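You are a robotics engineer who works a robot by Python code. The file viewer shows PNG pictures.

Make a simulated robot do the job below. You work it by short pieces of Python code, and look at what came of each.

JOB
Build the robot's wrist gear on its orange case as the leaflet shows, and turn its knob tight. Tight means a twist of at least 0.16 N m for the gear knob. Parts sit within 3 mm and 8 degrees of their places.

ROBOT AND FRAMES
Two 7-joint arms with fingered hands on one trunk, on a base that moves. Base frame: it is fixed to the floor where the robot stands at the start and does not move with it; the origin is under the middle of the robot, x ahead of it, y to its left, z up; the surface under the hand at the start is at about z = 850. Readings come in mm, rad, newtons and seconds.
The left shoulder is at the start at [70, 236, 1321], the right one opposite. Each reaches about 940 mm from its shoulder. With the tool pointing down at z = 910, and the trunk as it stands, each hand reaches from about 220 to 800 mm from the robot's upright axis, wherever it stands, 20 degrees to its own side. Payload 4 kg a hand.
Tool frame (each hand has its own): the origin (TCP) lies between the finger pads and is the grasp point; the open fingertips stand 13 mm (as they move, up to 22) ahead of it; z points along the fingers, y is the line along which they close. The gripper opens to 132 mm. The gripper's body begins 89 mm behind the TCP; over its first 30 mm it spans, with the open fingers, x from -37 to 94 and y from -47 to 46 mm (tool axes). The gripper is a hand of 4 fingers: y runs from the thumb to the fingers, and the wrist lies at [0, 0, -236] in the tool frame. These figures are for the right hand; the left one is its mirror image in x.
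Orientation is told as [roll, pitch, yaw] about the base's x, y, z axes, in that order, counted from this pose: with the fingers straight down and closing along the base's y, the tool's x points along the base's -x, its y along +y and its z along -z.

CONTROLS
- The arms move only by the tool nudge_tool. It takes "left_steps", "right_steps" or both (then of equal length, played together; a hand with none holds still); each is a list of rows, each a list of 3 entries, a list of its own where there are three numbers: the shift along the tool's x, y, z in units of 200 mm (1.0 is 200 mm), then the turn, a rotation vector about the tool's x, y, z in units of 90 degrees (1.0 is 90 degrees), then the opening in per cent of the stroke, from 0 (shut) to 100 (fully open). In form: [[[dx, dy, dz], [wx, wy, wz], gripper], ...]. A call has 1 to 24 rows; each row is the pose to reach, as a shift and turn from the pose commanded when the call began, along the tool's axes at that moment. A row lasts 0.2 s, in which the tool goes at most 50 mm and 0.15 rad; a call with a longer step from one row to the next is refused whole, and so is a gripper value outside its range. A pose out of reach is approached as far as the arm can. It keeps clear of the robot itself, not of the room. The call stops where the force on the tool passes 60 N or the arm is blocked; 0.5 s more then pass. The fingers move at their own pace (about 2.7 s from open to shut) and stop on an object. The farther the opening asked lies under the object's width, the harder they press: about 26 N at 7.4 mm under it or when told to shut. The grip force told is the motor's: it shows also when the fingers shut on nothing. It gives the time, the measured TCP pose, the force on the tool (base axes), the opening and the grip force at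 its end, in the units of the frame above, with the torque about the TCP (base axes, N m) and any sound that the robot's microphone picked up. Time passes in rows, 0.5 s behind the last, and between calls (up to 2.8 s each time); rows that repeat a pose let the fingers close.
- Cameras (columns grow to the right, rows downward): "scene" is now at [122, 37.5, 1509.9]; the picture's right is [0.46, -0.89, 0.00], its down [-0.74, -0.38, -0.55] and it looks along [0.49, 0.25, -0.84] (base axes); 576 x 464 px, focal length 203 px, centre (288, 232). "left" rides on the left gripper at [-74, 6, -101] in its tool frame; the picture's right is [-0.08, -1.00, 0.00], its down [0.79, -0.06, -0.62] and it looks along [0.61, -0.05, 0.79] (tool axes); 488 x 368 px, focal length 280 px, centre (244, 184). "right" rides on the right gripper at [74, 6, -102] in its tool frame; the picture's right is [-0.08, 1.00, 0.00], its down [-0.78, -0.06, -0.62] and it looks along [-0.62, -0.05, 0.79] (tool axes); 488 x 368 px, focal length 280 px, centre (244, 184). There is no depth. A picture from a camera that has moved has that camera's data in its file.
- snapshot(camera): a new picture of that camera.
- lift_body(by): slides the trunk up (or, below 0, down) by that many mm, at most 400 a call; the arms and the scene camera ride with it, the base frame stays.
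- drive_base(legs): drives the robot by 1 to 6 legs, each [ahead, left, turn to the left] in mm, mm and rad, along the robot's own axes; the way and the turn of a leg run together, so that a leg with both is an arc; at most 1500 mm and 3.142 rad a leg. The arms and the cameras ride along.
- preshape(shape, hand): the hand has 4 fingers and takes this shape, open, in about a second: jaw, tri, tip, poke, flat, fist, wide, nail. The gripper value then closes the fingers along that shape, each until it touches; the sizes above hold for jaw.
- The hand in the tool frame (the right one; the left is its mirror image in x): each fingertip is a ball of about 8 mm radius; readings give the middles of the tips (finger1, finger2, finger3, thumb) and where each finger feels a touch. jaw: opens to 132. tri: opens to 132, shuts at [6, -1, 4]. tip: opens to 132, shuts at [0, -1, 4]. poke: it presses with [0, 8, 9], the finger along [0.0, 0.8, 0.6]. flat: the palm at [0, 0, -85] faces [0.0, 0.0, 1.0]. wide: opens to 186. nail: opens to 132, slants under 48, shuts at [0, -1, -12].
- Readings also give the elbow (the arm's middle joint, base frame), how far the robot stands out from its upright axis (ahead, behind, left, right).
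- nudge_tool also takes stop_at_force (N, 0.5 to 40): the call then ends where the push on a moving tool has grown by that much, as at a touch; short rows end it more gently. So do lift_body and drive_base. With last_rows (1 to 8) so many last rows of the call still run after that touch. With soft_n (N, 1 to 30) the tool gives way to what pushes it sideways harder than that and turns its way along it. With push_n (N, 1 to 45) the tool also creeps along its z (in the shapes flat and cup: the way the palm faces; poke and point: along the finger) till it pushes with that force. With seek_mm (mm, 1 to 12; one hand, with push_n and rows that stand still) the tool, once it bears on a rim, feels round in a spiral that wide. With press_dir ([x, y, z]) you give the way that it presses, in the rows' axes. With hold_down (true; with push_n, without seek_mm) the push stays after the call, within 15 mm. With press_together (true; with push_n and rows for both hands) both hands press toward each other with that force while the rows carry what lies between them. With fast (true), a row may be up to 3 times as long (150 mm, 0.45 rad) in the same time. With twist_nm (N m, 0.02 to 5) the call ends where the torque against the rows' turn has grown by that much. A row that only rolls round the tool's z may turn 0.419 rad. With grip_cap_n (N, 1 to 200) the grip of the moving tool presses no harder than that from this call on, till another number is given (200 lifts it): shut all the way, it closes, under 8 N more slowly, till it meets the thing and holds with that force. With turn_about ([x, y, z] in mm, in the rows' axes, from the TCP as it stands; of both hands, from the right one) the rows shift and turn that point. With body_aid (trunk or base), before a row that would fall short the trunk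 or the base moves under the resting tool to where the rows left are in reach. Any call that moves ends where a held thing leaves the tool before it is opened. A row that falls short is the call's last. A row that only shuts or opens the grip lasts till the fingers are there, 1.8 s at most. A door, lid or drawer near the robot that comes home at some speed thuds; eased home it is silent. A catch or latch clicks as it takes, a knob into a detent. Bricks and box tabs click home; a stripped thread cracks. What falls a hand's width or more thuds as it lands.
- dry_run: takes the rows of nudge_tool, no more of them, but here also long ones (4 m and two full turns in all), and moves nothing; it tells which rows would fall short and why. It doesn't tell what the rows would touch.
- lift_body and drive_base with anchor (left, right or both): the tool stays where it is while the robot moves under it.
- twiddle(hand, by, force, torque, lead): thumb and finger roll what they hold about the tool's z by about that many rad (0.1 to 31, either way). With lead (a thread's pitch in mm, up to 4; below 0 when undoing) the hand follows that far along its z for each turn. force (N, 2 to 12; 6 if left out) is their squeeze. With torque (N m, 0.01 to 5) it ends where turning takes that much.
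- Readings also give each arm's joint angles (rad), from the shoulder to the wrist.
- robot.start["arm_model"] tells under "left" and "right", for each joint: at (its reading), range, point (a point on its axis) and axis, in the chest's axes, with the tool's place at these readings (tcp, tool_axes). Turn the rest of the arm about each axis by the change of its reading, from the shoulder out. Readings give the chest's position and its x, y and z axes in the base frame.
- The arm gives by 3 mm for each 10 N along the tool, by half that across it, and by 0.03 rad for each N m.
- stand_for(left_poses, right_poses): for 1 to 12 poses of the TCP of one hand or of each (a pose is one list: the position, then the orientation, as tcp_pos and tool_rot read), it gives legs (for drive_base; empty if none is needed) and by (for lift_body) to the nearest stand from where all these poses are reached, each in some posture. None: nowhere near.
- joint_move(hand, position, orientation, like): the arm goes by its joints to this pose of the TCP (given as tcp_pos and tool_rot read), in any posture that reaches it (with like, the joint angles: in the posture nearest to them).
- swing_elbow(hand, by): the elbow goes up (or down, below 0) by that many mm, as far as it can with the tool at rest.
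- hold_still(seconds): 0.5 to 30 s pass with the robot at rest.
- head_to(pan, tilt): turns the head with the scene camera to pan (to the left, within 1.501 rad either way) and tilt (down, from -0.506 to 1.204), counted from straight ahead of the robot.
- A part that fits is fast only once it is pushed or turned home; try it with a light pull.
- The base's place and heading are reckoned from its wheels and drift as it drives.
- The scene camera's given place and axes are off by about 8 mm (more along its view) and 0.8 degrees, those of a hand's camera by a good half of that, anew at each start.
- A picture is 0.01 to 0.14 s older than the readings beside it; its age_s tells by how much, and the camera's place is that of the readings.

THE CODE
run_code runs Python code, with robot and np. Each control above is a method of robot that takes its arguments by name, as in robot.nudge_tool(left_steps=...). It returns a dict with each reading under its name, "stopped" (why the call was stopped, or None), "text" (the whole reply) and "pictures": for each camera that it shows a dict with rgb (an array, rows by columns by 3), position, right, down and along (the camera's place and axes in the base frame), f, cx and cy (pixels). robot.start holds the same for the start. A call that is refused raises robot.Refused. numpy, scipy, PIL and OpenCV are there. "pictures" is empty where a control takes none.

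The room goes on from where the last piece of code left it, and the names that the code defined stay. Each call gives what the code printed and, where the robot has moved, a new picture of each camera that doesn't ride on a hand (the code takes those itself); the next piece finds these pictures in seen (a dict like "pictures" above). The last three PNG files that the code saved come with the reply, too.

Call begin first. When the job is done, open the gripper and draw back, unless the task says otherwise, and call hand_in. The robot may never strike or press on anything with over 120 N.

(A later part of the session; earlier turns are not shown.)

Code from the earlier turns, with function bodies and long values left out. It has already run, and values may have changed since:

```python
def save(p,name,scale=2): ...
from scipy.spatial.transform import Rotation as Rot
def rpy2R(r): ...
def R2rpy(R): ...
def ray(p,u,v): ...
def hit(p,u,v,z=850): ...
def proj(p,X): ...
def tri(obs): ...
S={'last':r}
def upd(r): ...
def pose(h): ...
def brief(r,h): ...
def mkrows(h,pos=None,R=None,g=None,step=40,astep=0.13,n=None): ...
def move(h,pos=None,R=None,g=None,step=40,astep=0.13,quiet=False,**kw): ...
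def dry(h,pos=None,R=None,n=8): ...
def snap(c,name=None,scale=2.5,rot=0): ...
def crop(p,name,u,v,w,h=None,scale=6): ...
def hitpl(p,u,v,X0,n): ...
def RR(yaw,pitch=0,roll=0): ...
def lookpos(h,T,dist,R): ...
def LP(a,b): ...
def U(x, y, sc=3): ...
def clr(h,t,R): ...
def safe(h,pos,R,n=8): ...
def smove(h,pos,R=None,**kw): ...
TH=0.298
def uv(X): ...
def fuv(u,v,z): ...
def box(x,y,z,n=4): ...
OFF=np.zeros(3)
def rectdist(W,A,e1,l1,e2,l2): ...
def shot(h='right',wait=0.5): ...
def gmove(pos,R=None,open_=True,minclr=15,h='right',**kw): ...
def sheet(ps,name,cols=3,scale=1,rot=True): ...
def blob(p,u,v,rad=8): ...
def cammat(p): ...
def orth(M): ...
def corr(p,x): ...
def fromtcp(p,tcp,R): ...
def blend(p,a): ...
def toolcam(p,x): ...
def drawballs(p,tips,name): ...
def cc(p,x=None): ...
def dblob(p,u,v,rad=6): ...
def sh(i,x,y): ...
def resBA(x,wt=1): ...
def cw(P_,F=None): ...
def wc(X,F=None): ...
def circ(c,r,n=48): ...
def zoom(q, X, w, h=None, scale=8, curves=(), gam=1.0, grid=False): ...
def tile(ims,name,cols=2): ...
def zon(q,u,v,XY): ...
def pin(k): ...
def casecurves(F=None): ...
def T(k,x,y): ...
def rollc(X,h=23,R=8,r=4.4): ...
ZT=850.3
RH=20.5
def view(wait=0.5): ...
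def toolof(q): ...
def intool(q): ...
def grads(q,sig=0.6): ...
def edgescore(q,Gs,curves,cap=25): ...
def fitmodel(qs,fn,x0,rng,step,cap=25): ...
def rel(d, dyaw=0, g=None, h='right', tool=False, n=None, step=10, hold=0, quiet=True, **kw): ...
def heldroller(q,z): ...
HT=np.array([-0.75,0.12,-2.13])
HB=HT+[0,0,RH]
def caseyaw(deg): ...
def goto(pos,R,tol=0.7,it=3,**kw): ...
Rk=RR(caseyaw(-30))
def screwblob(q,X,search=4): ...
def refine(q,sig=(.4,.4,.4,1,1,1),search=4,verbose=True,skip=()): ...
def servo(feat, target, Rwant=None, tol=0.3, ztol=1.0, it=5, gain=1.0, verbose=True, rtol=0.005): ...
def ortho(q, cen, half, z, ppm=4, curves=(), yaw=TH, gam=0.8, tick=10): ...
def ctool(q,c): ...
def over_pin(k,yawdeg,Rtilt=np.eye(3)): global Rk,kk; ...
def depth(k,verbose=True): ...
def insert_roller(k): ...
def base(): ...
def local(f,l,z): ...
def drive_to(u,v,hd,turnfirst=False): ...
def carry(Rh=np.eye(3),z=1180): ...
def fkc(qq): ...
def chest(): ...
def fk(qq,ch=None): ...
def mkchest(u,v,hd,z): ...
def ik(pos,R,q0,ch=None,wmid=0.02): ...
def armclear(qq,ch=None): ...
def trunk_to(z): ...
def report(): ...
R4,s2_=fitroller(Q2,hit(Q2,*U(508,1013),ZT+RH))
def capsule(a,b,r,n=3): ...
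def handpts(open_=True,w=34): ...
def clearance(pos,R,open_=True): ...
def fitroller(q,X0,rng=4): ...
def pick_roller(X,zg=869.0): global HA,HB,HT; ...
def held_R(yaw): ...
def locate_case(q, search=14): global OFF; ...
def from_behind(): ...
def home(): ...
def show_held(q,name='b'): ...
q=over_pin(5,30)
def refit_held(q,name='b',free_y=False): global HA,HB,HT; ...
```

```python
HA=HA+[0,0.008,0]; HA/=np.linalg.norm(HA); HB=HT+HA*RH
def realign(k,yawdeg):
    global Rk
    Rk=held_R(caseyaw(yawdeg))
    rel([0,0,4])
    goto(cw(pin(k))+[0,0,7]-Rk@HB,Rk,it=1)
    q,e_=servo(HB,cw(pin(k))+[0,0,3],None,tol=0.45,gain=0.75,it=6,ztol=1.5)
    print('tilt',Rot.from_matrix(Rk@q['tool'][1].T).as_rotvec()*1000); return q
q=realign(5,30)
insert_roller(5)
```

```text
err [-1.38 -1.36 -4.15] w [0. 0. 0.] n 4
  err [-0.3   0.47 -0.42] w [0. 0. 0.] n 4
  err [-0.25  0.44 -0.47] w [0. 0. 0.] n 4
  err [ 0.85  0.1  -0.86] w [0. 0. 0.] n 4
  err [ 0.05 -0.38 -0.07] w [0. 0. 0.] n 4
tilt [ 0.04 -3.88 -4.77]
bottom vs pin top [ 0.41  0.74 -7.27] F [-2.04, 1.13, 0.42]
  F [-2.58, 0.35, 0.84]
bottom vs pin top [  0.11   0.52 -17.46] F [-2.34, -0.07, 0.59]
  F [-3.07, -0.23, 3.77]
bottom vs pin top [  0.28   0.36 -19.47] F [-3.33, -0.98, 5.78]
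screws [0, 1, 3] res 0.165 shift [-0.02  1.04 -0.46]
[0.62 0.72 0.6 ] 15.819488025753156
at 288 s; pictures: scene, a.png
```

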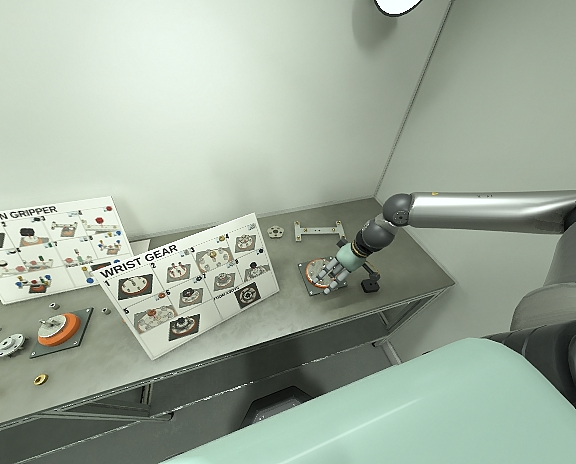

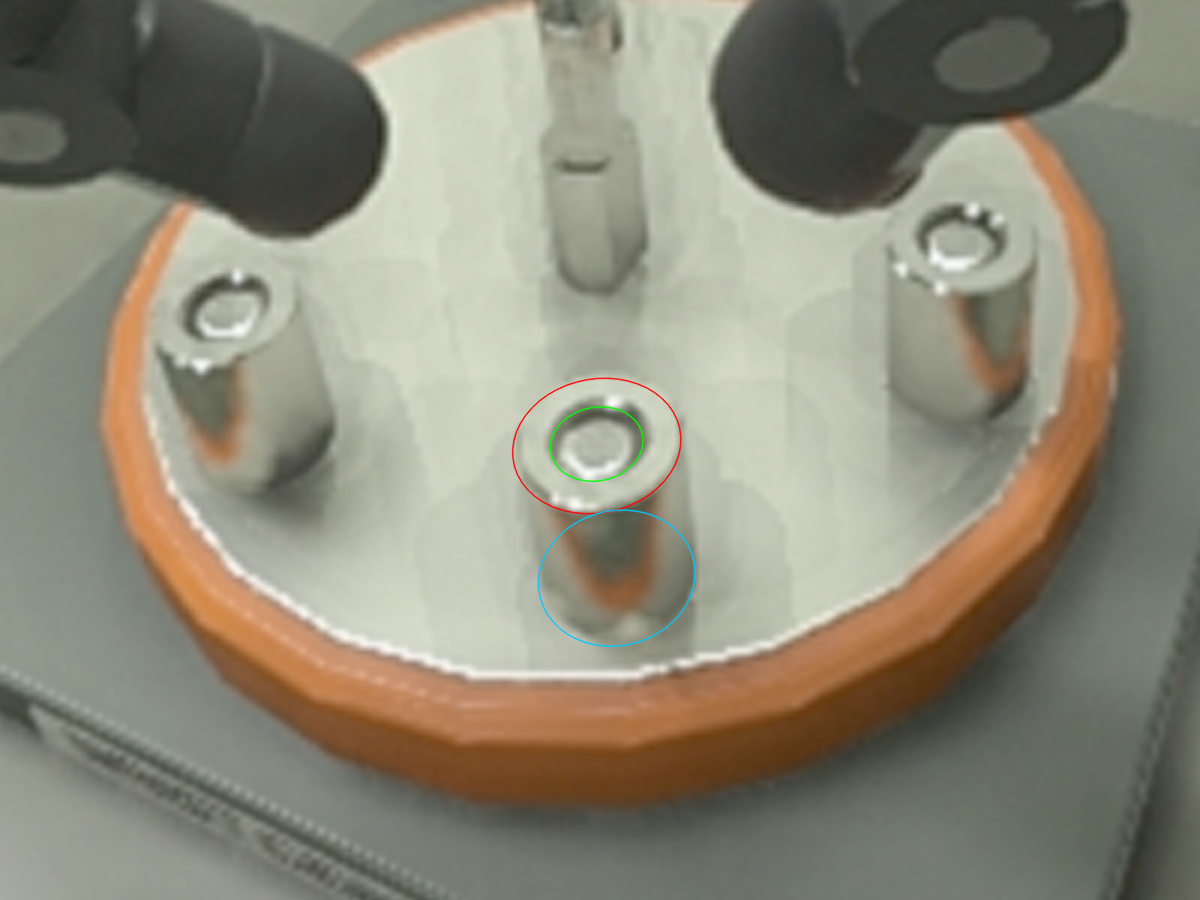

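```python
def to_behind(v=200):
    p0,R_=pose('right')
    if p0[2]<985: rel([0,0,990-p0[2]],step=20)
    a=S['last']['robot x, y, heading'][2]
    goto(local(440,-290,1110),RR(a),it=0)
    trunk_to(1450)
    drive_to(0,v,np.pi/4)
    upd(robot.head_to(pan=-0.9,tilt=0.75))
    goto(fuv(700,170,1190)+OFF,RR(TH+0.5),it=0)
rel([0,0,0],g=24)
to_behind(); report()
goto(fuv(725,175,1050),RR(TH+0.4),it=0,step=25)
trunk_to(1385)
goto(np.array([R4[0],R4[1],930])+OFF,RR(TH+0.4),it=0,step=25); report()
q=view(); X,s_=fitroller(q,R4+OFF,7); print(uv(X),s_)
tile([zoom(q,(244,184),488,368,2,rollc(X,RH),gam=0.9)[0]],'b',1)
pick_roller(X)
```

```text
base [  2.03 195.63   0.79] None
tcp [ 695.41  172.21 1191.4 ] q [ 2.3   1.21 -2.36  1.66 -1.46  0.23  0.64] elbow [ 527.13  -62.   1529.4 ] {'leaf': 282, 'wall': 136, 'rwall': 601} {'leaf': 98, 'leaf2': 226, 'wall': 137, 'rwall': 837, 'table': 327} chest 1449.9
tcp [705.53 183.02 930.4 ] q [ 1.64  1.14 -2.15  1.46 -1.05  0.08  0.72] elbow [ 550.39  -15.9  1380.  ] {'leaf': 82, 'wall': 124, 'rwall': 647} {'leaf': 46, 'leaf2': 107, 'wall': 126, 'rwall': 850, 'table': 66} chest 1385.6
[710.06 178.83 870.8 ] 24.418483628179867
  centre err (tool) [-1.17 -0.59  0.32]
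  centre err (tool) [ 0.5  -0.77  0.5 ]
w 12.4 gf 14.2 F [-0.2, -0.2, 0.3]
before [ 0.48 -0.77 -1.3 ] held [ 0.48 -0.25 -2.09] 22.594887829184227 [[24.1, 77.3, 3.9], [-0.1, 11.6, 4.1], [-23.1, 86.4, 0.3], [-0.1, -15.1, 2.0]]
at 315 s; pictures: scene, b.png, a.png
```

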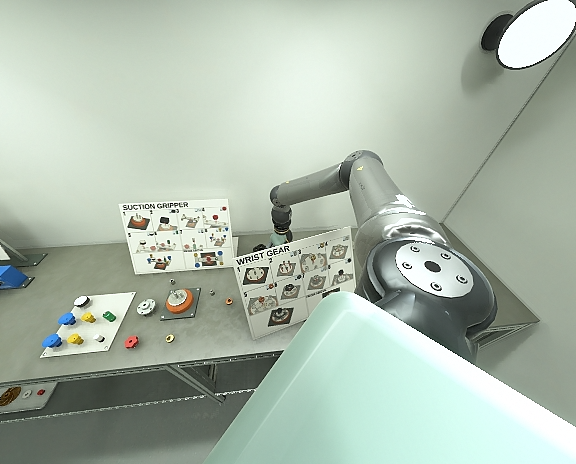

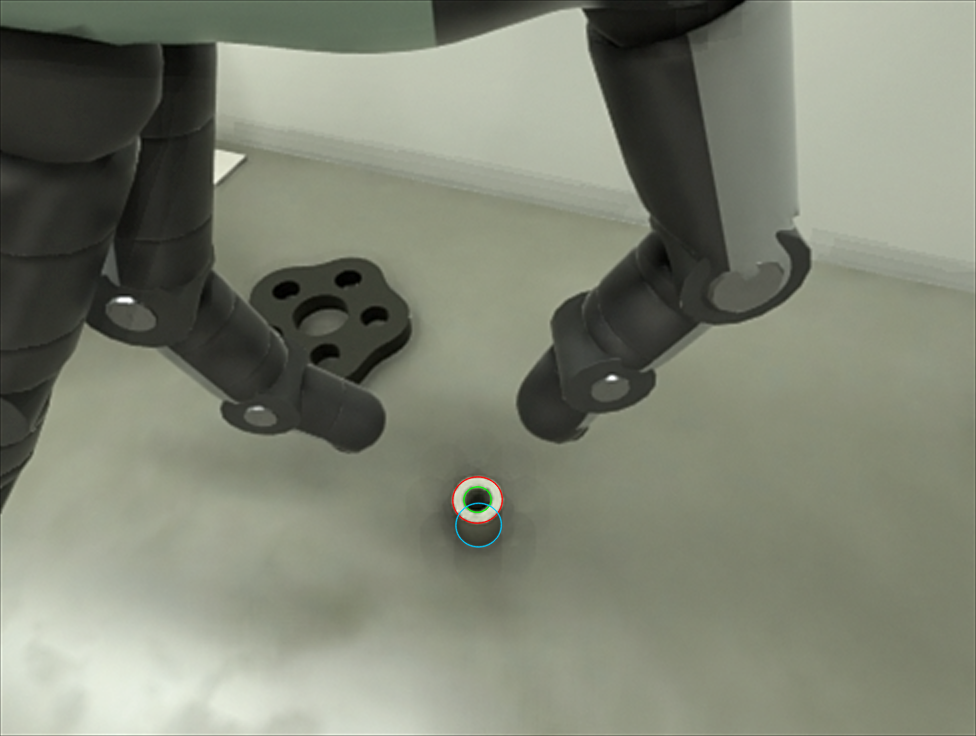

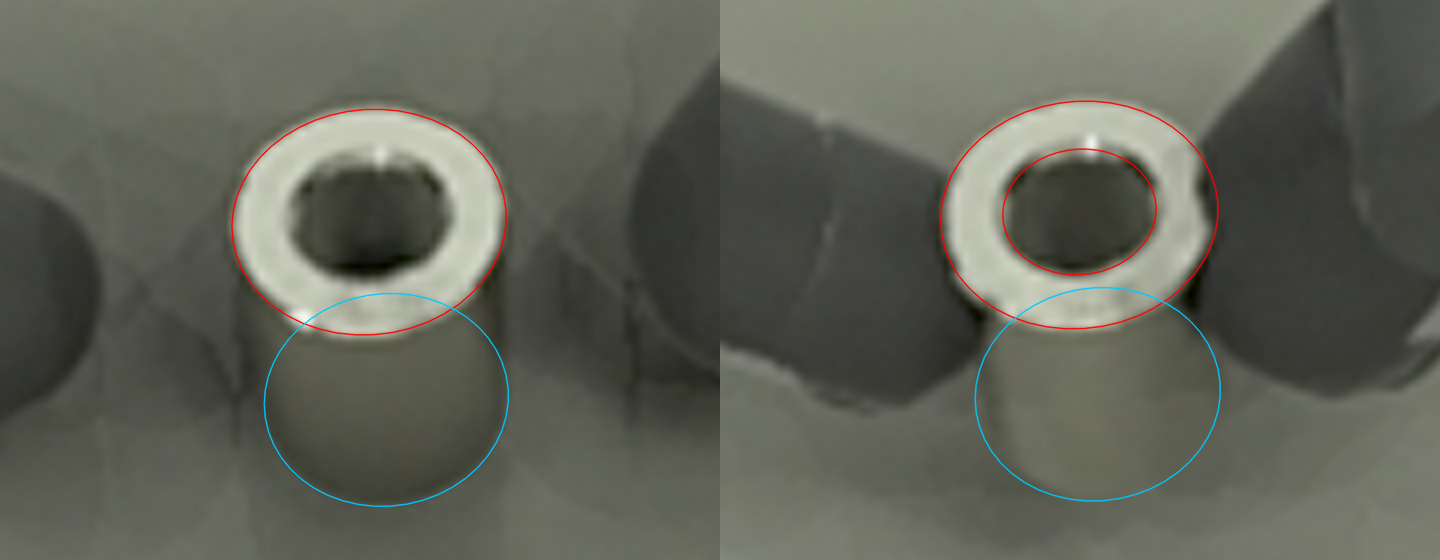

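```python
def from_behind():
    p0,R_=pose('right'); u0,v0,z0=uv(p0)
    goto(fuv(np.clip(u0,735,790),v0,max(z0,945)),R_,it=0,step=20,minclr=5)
    goto(fuv(750,np.clip(v0,100,200),1010),RR(TH+0.4),it=0,step=25)
    trunk_to(1450)
    goto(fuv(710,170,1185),RR(TH+0.5),it=0,step=30)
from_behind()
q=home(); refit_held(q,'a')
```

```text
base [1.91 0.77 0.03] None
case: n 4 score 240 shift [-0.61 -3.24] turn -0.0033 dz 0.49 res 0.55
refit [ 0.11 -0.58  0.82] 19.5 HT [ 0.47  0.12 -2.67] HB [ 0.53 -0.71 17.81] HA [ 0.   -0.04  1.  ]
at 332 s; pictures: scene, b.png, a.png
```

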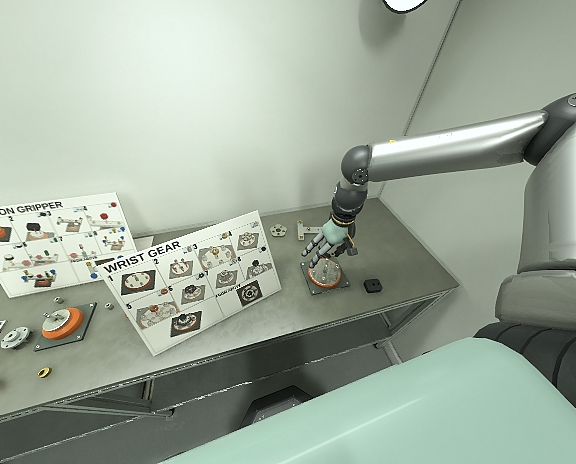

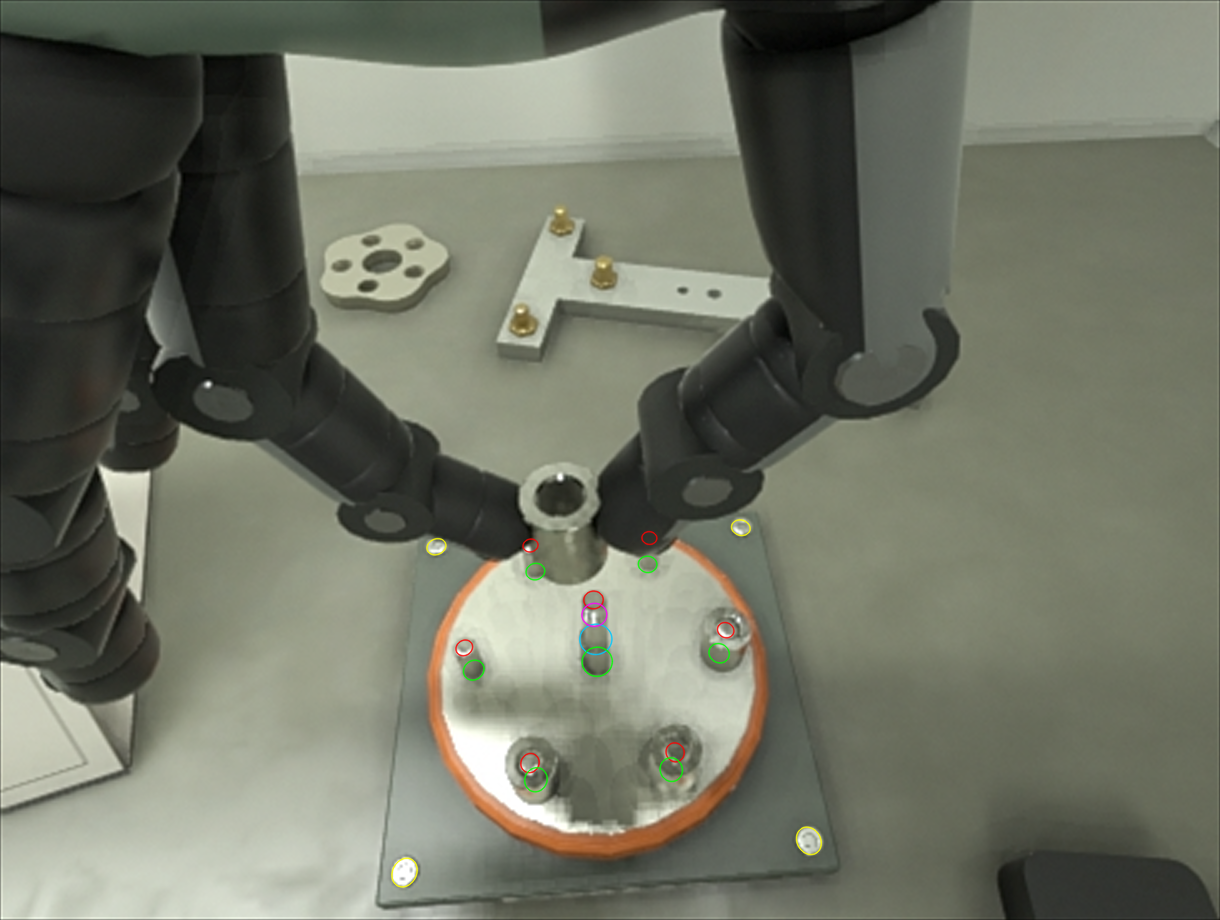

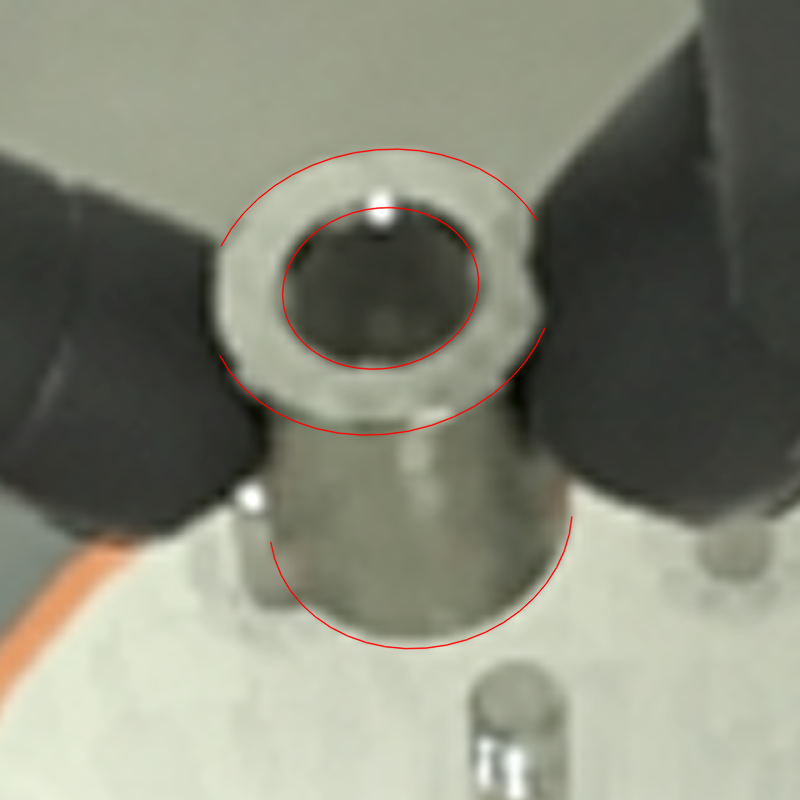

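```python
HT=HT+[-0.25,0,-0.3]; HB=HT+HA*RH
q=over_pin(3,-90); import shutil; shutil.copy('a.png','b.png'); report()
insert_roller(3)
```

```text
err [ 0.24  1.03 -6.35] w [0. 0. 0.] n 3
  err [ 0.07  0.22 -2.38] w [0. 0. 0.] n 3
  err [1.06 0.45 0.68] w [0. 0. 0.] n 4
  err [-0.57 -0.54 -0.73] w [0. 0. 0.] n 4
  err [-0.25 -0.4   0.28] w [0. 0. 0.] n 4
  err [-0.04 -0.28 -0.03] w [0. 0. 0.] n 4
tilt [-2.24  2.25 -3.7 ]
tcp [ 500.95 -224.89  914.3 ] q [ 1.71  0.76 -2.09  1.89 -1.12 -0.08  2.71] elbow [ 356.49 -445.92 1348.4 ] {'leaf': 173, 'wall': 340, 'rwall': 222} {'leaf': 76, 'leaf2': 564, 'wall': 279, 'rwall': 445, 'table': 50} chest 1327.8
right t 344.5 pos [543.8, -68.7, 903.6] rot [0.045, -0.005, -1.28] F [2.0, 1.2, -0.4] M [0.02, 0.0, 0.02] w 11.5 gf 13.6 stop stopped in row 7 (right hand): the force on the tool changed by as much as was asked; the commanded pose now lies on the row's line, as far along as the tool got
   | right_touch: [-, [0.0, 7.0, 4.7], -, [1.0, -6.7, 2.8]]
   | right joints allow a turn about the tool's z of: [0.349, -5.76]
   | stopped in row 7 (right hand): the force on the tool changed by as much as was asked; the commanded pose now lies on the row's line, as far along as the tool got
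bottom vs pin top [ 0.83 -0.87 -7.25] F [2.51, 1.38, -0.6]
  F [2.72, 2.2, 0.84]
bottom vs pin top [  0.75  -0.9  -17.61] F [2.16, 2.08, 0.46]
  F [1.8, 1.41, 4.11]
bottom vs pin top [  0.57  -0.83 -19.78] F [1.18, 1.21, 5.18]
screws [0, 1, 3] res 0.09 shift [ 0.03  0.21 -0.36]
[ 0.25 -0.19  0.6 ] 11.348665498884687
at 355 s; pictures: scene, b.png, a.png
```

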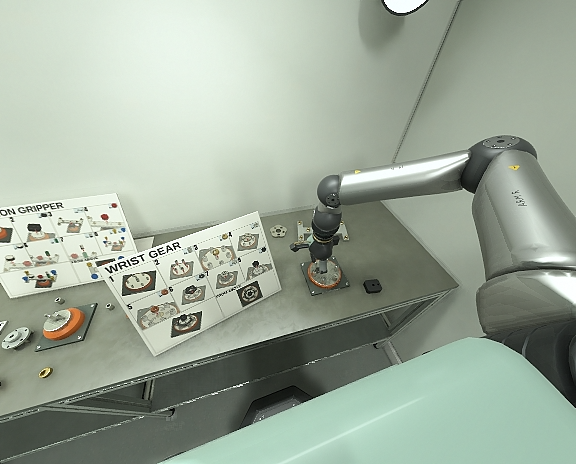

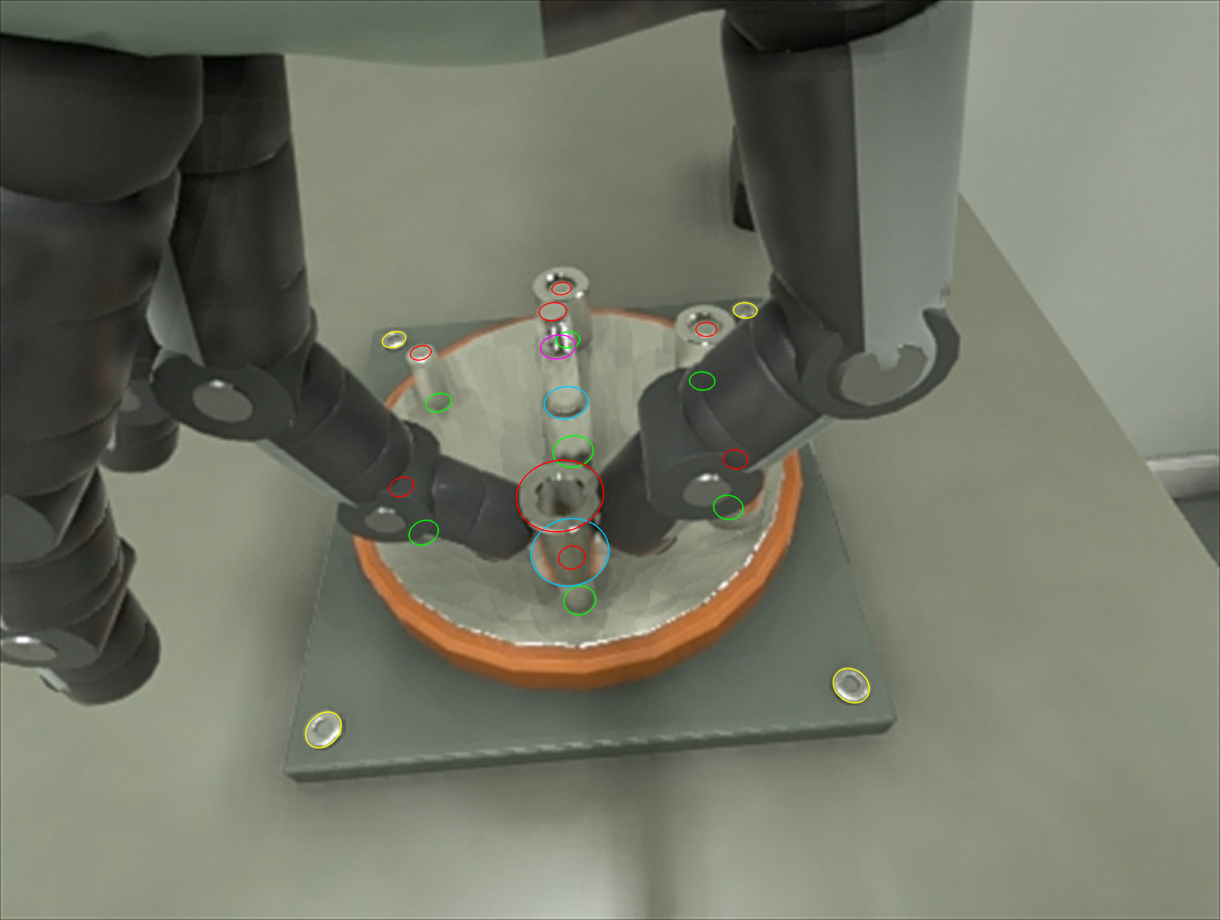

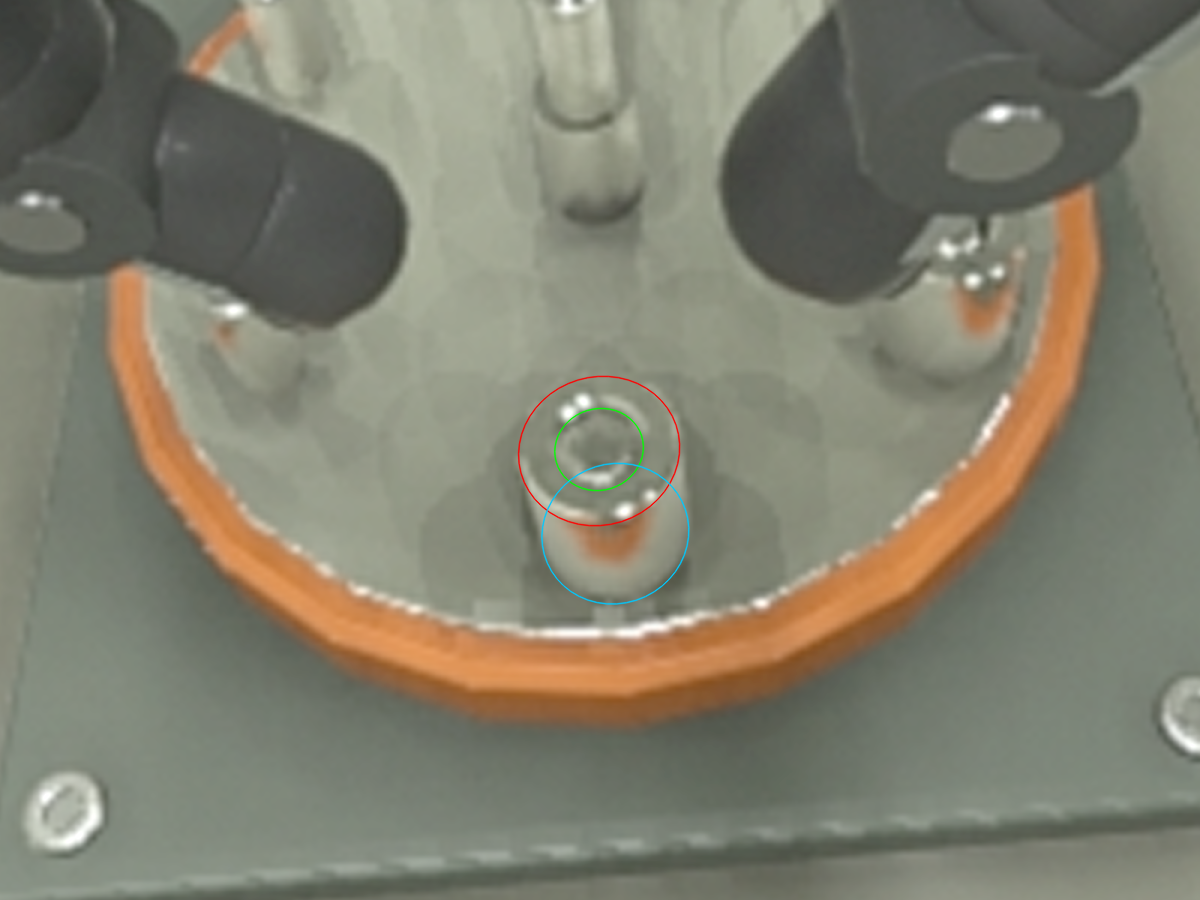

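```python
def to_left(v=800,u=0):
    p0,R_=pose('right')
    if p0[2]<985: rel([0,0,990-p0[2]],step=20)
    a=S['last']['robot x, y, heading'][2]
    goto(local(420,-280,1060),RR(a),it=0)
    goto(local(420,-280,1185),RR(a),it=0)
    drive_to(u,v,0)
    upd(robot.head_to(pan=-0.1,tilt=0.8))
rel([0,0,0],g=100)
to_left(800)
gmove(fuv(480,560,1060),RR(TH,0.15),quiet=True); report()
q=view(); Q4=q
tile([zoom(q,(244,184),488,368,3,gam=0.9)[0]],'a',1)
```

```text
base [  0.33 779.67   0.01] None
tcp [ 481.2   557.17 1060.1 ] q [ 2.14  0.62 -2.26  1.88 -1.18  0.47  1.16] elbow [ 332.84  367.05 1475.6 ] {'leaf': 211, 'wall': 315, 'rwall': 1033} {'leaf': 133, 'leaf2': 257, 'wall': 324, 'rwall': 1222, 'table': 196} chest 1331.2
at 370 s; pictures: scene, a.png
```

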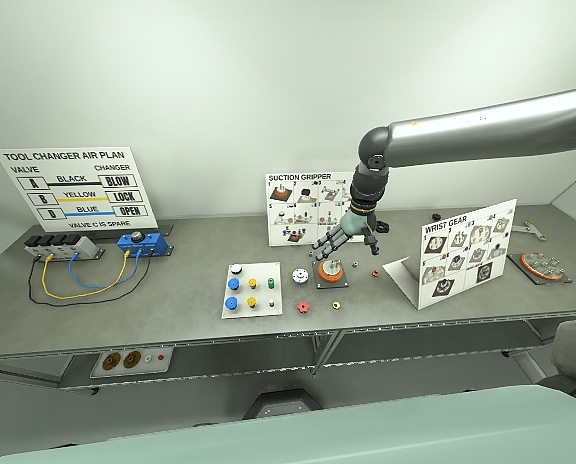

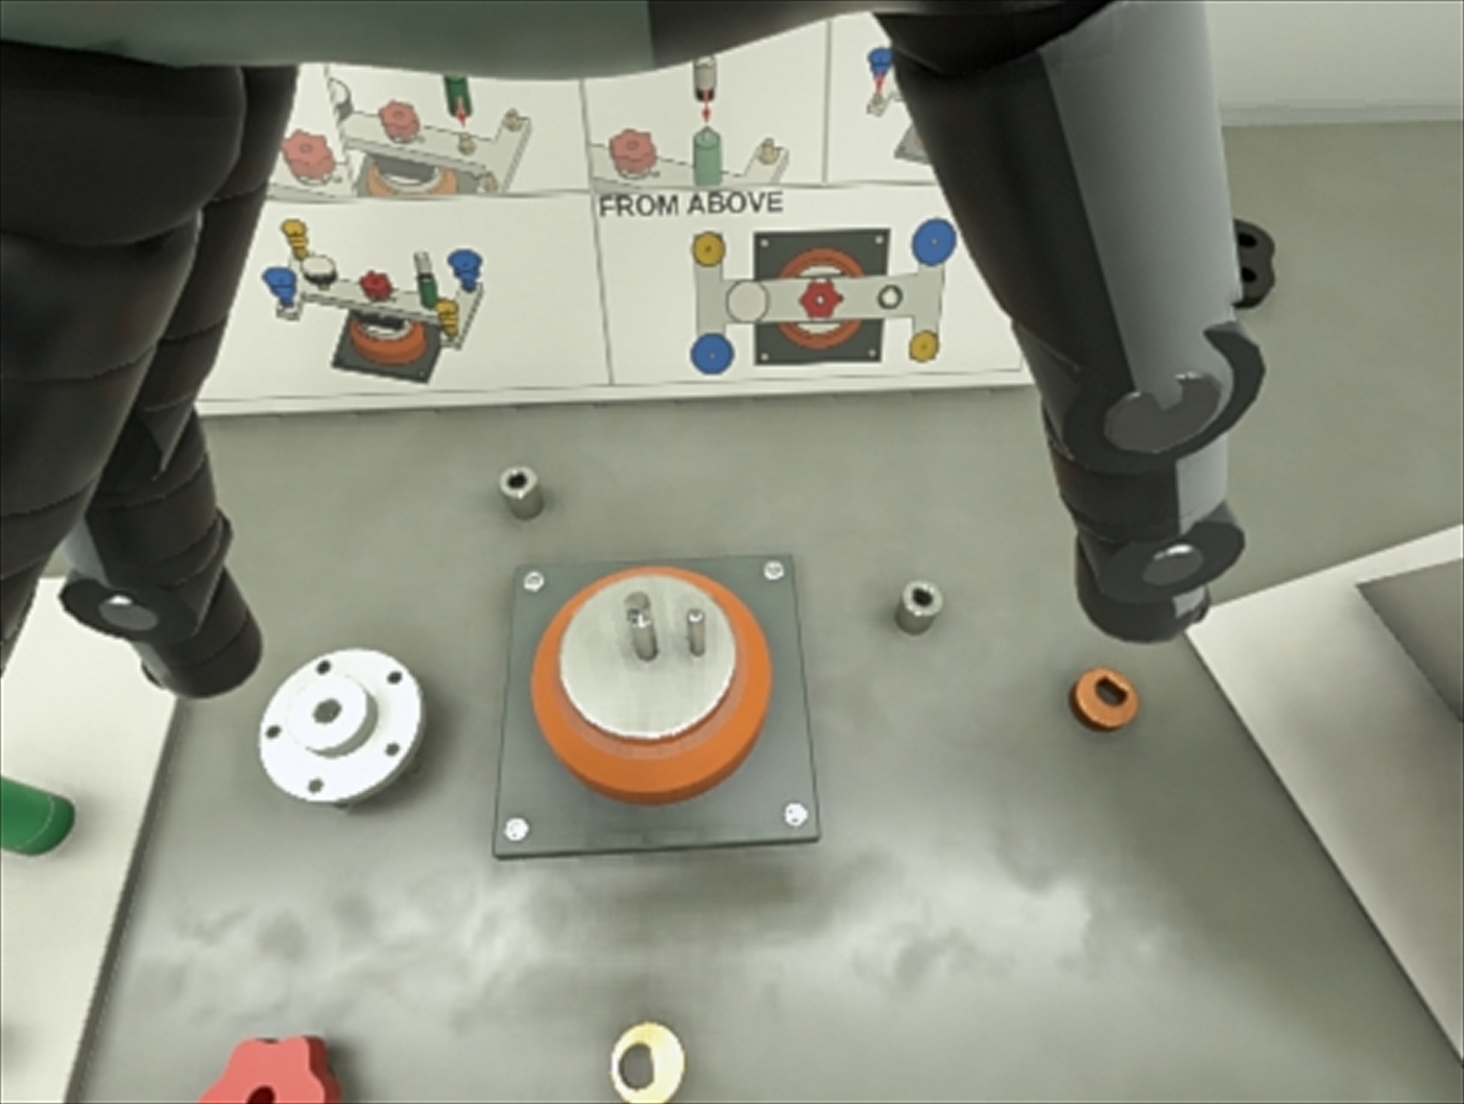

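```python
for n,(x,y,z) in dict(r6=(518,482,870.8),r5=(921,597,870.8),ocam=(1106,696,860),brass=(648,1063,860),fl=(327,710,890),c1=(517,563,859),c2=(791,555,859),c3=(819,836,859),c4=(493,853,859),sl1=(210,418,850),sl2=(1030,387,850),st=(1183,632,851),tray=(180,700,853),red=(262,1095,880)).items(): print(n,uv(hit(q,*U(x,y),z)))
gmove(fuv(440,590,1010),RR(TH,0.35),quiet=True)
q=view(); Q5=q
tile([zoom(q,(244,184),488,368,3,gam=0.9)[0]],'a',1)
```

```text
r6 [637.71 631.12 870.8 ]
r5 [569.52 464.09 870.8 ]
ocam [526.05 395.33 860.  ]
brass [414.31 580.19 860.  ]
fl [530.94 688.95 890.  ]
c1 [603.53 632.33 859.  ]
c2 [599.24 513.56 859.  ]
c3 [481.02 515.95 859.  ]
c4 [483.6  634.79 859.  ]
sl1 [700.51 788.76 850.  ]
sl2 [692.57 381.26 850.  ]
st [554.64 349.69 851.  ]
tray [553.08 765.83 853.  ]
red [415.15 693.63 880.  ]
at 371 s; pictures: scene, a.png
```

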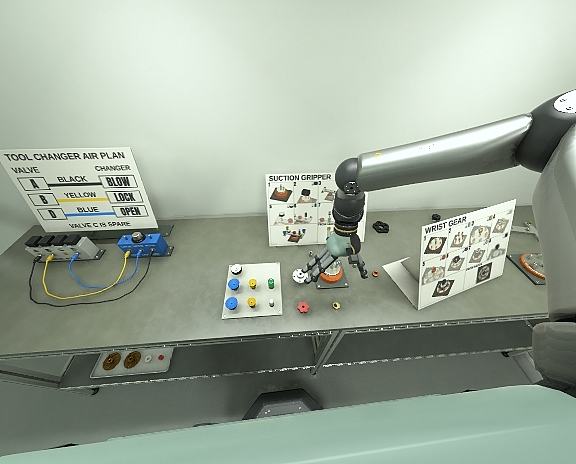

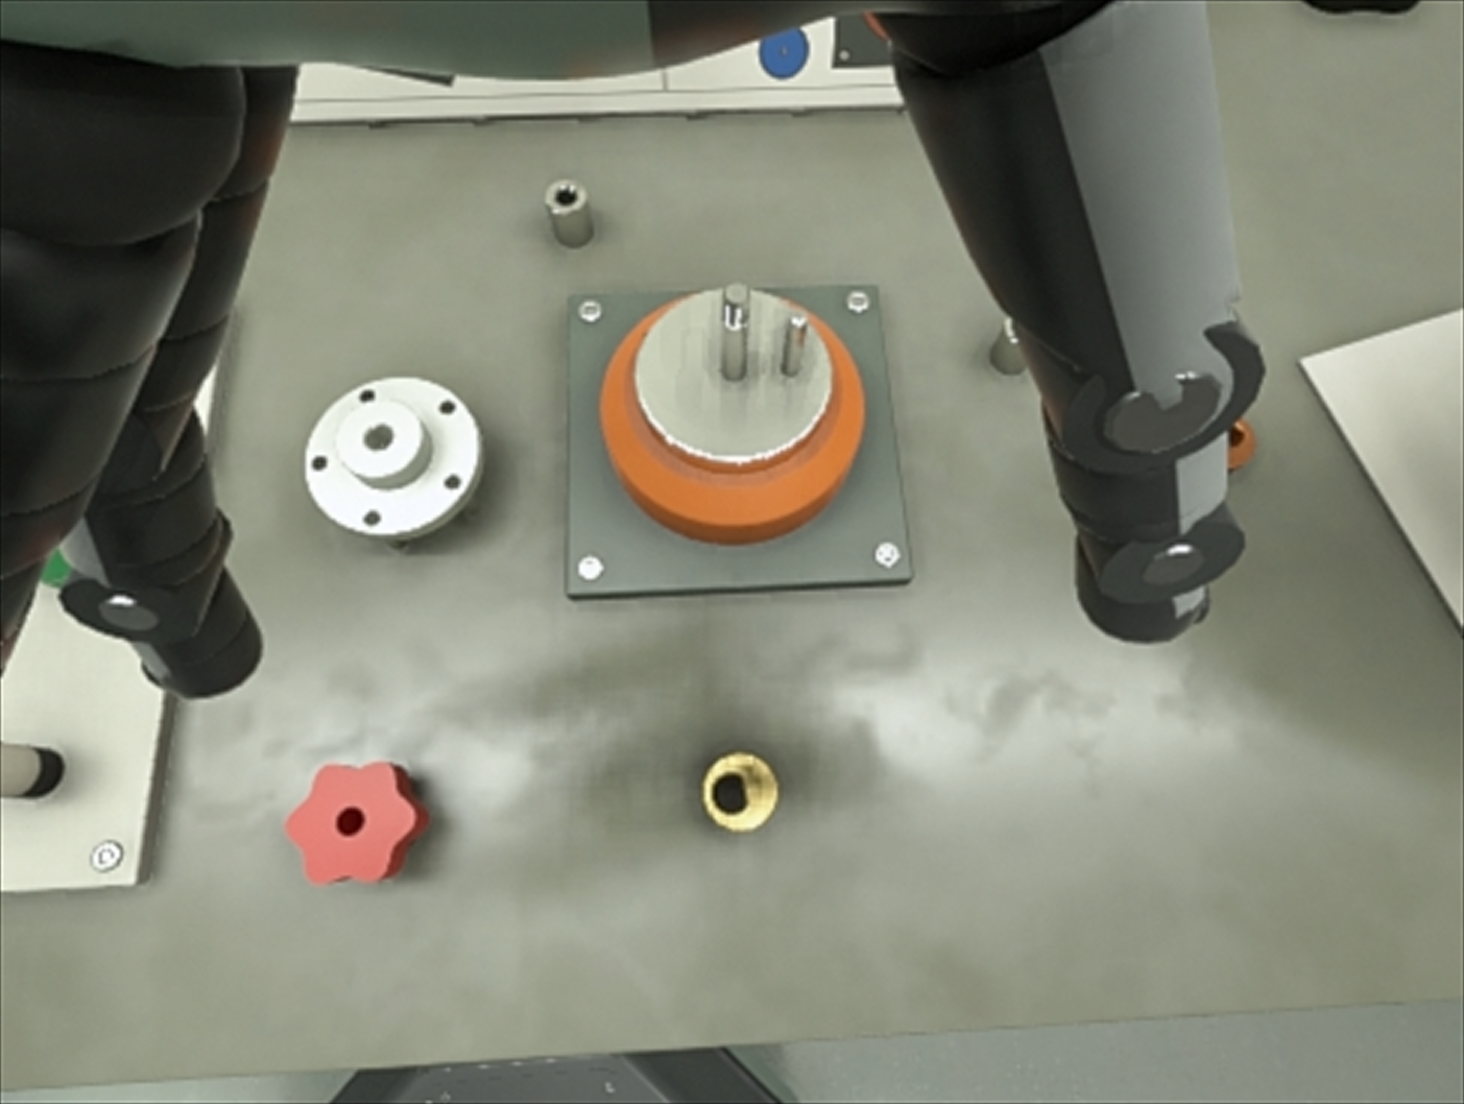

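```python
for n,a,b in [('shaft2',(638,601),(736,295)),('fl',(327,710),(378,437)),('flpin',(273,731),(319,463)),('brass',(648,1063),(740,791)),('r6',(518,482),(566,196))]:
    X,e_=tri([(Q4,*U(*a)),(Q5,*U(*b))]); print(n,uv(X),e_)
R6,s_=fitroller(Q5,hit(Q5,*U(566,196),ZT+RH)); R5,s2_=fitroller(Q4,hit(Q4,*U(921,597),ZT+RH)); print(uv(R6),uv(R5))
SBR=fuv(694,381,851)-OFF
rel([0,0,0],g=24)
goto(np.array([R6[0],R6[1],1000]),RR(TH),it=0)
goto(np.array([R6[0],R6[1],930]),RR(TH),it=0,step=20); report()
pick_roller(R6)
```

```text
shaft2 [542.54 574.2  938.69] [array([0.3, 0.2]), array([-0.3, -0.3])]
fl [531.2  689.32 889.45] [array([0.1, 0. ]), array([-0.1, -0.1])]
flpin [528.47 712.56 878.72] [array([0., 0.]), array([-0., -0.])]
brass [414.78 580.59 859.08] [array([0.3, 0.6]), array([-0.4, -0.5])]
r6 [635.41 630.58 874.54] [array([0.3, 0.2]), array([-0.3, -0.2])]
[638.55 631.64 870.8 ] [568.8  463.61 870.8 ]
tcp [639.64 630.59 927.  ] q [ 1.69  0.26 -2.18  1.16 -1.07  0.33  0.95] elbow [ 414.89  484.33 1358.8 ] {'leaf': 218, 'wall': 193, 'rwall': 1153} {'leaf': 230, 'leaf2': 58, 'wall': 192, 'rwall': 1296, 'table': 63} chest 1332.6
  centre err (tool) [-0.22 -0.81  0.66]
w 12.5 gf 14.2 F [0.8, -0.1, -1.1]
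before [-0.23 -0.82 -1.14] held [-0.23  0.87 -1.9 ] 21.454833746540494 [[22.6, 77.4, 4.3], [-0.1, 12.6, 3.9], [-22.8, 78.2, 3.1], [-0.9, -14.0, 3.1]]
at 388 s; pictures: scene, a.png
```

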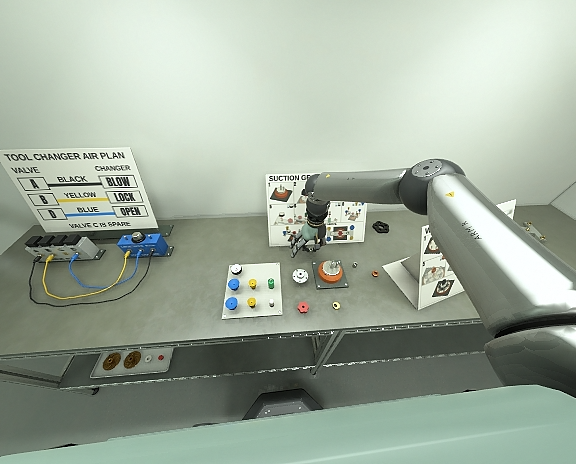

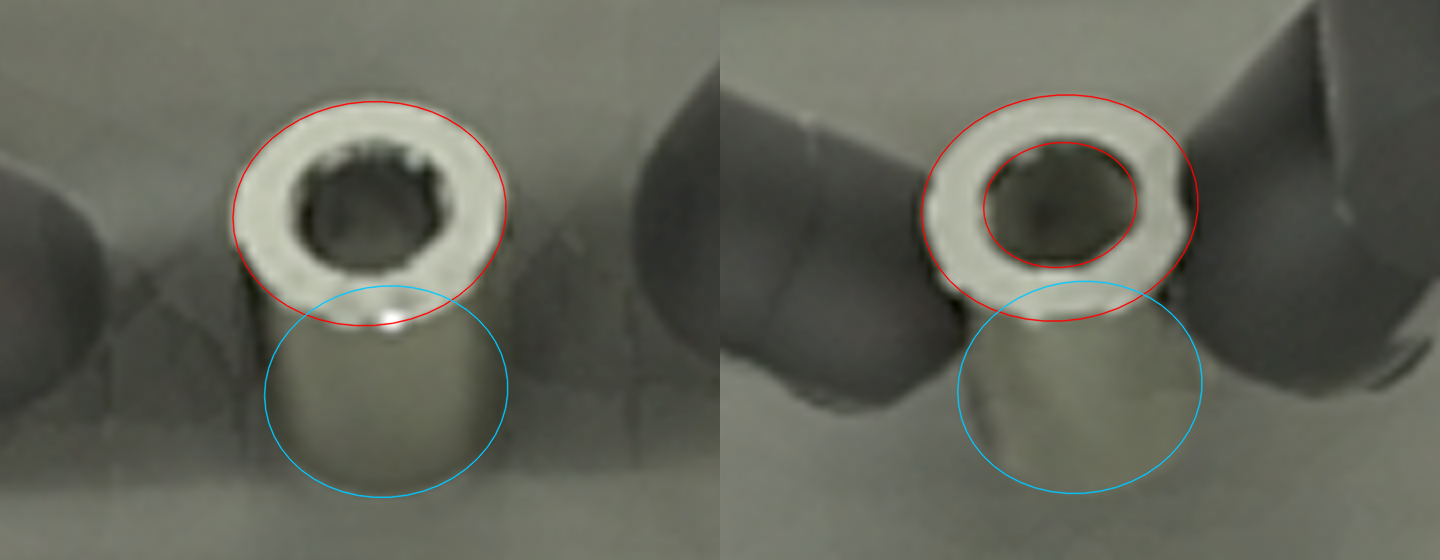

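```python
def from_left():
    p0,R_=pose('right')
    rel([0,0,1010-p0[2]],step=20)
    a=S['last']['robot x, y, heading'][2]
    goto(local(440,-250,1100),RR(a),it=0)
from_left()
q=home(); refit_held(q,'a')
```

```text
base [  3.38 -10.45  -0.  ] None
case: n 3 score 240 shift [-7.6  -6.47] turn -0.0128 dz -0.46 res 0.11
refit [-0.29 -0.22  0.86] 19.7 HT [-0.23  0.85 -2.11] HB [-0.18  0.01 18.37] HA [ 0.   -0.04  1.  ]
at 402 s; pictures: scene, b.png, a.png
```

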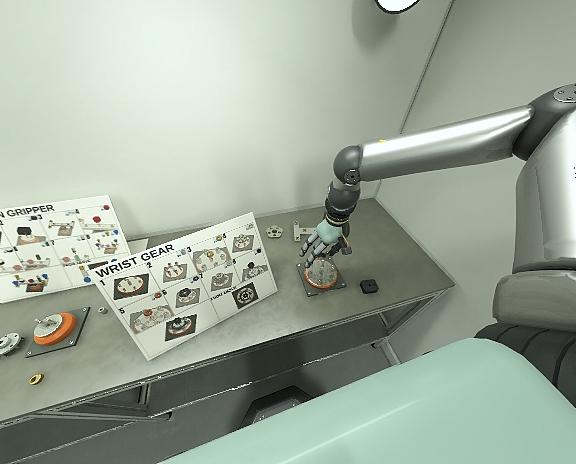

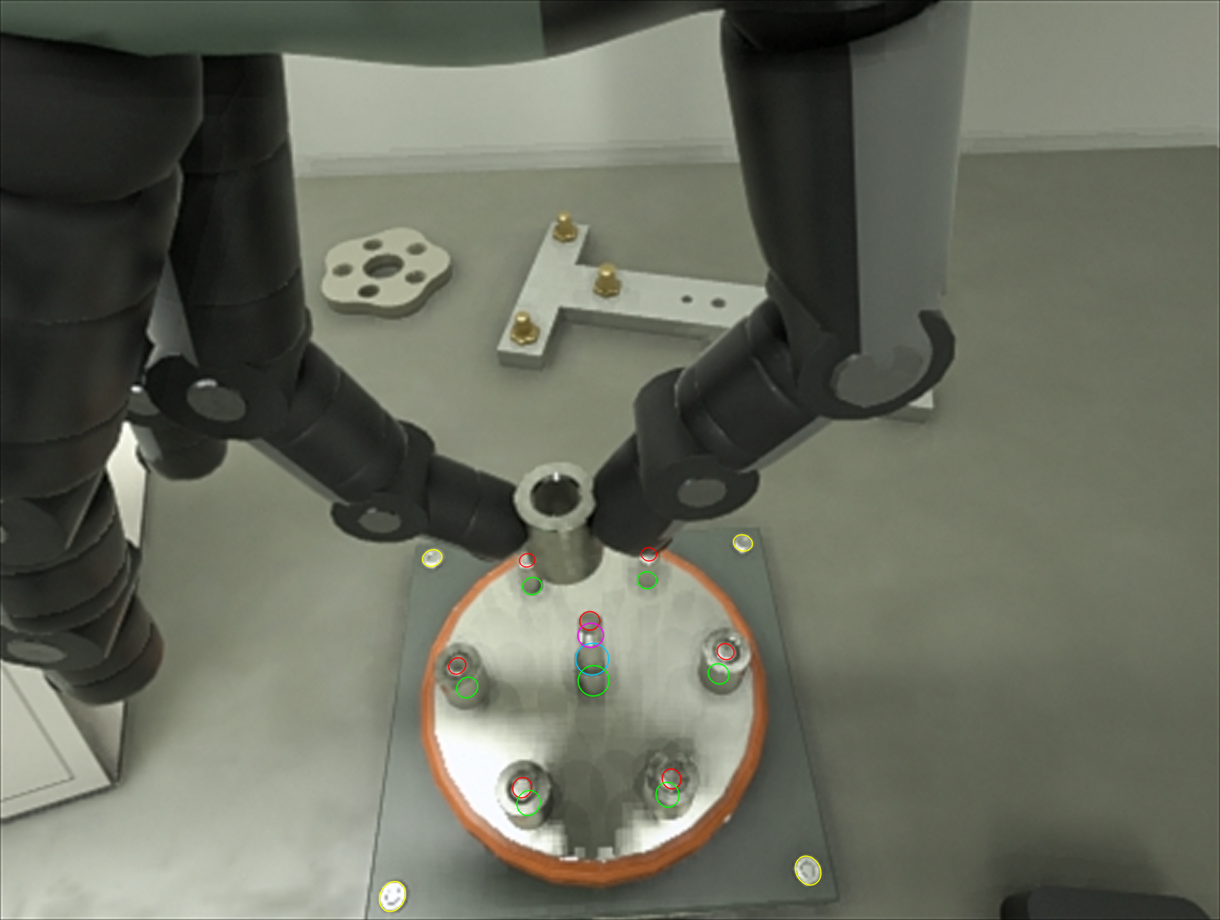

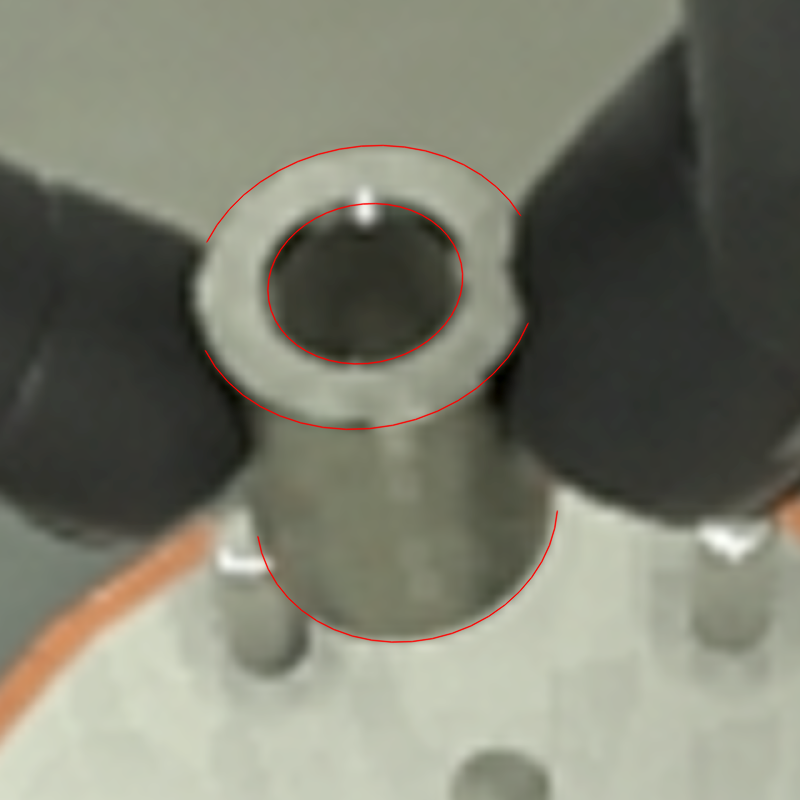

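```python
q=over_pin(1,150); shutil.copy('a.png','b.png'); report()
insert_roller(1)
```

```text
err [ 1.54  2.09 -6.27] w [0. 0. 0.] n 3
  err [ 1.14  0.75 -1.03] w [0. 0. 0.] n 2
  err [ 0.26 -0.13 -0.18] w [0. 0. 0.] n 3
tilt [-2.47  2.3   3.67]
tcp [ 529.57 -295.2   915.9 ] q [ 1.76  0.73 -2.17  1.68 -1.12  0.09 -1.67] elbow [ 348.08 -454.22 1361.  ] {'leaf': 203, 'wall': 286, 'rwall': 217} {'leaf': 164, 'leaf2': 637, 'wall': 259, 'rwall': 330, 'table': 51} chest 1324.7
bottom vs pin top [-0.25  1.01 -7.24] F [-1.89, -1.98, -0.41]
  F [-1.87, -2.42, 0.87]
bottom vs pin top [ -0.61   0.72 -17.13] F [-2.33, -2.49, 0.88]
  F [-2.95, -2.69, 3.17]
bottom vs pin top [ -0.99   1.24 -20.92] F [-3.25, -2.45, 6.17]
screws [0, 1] res 0.045 shift [-0.14 -0.3  -0.29]
[-0.22  0.09  0.6 ] 11.749864347202688
at 422 s; pictures: scene, b.png, a.png
```

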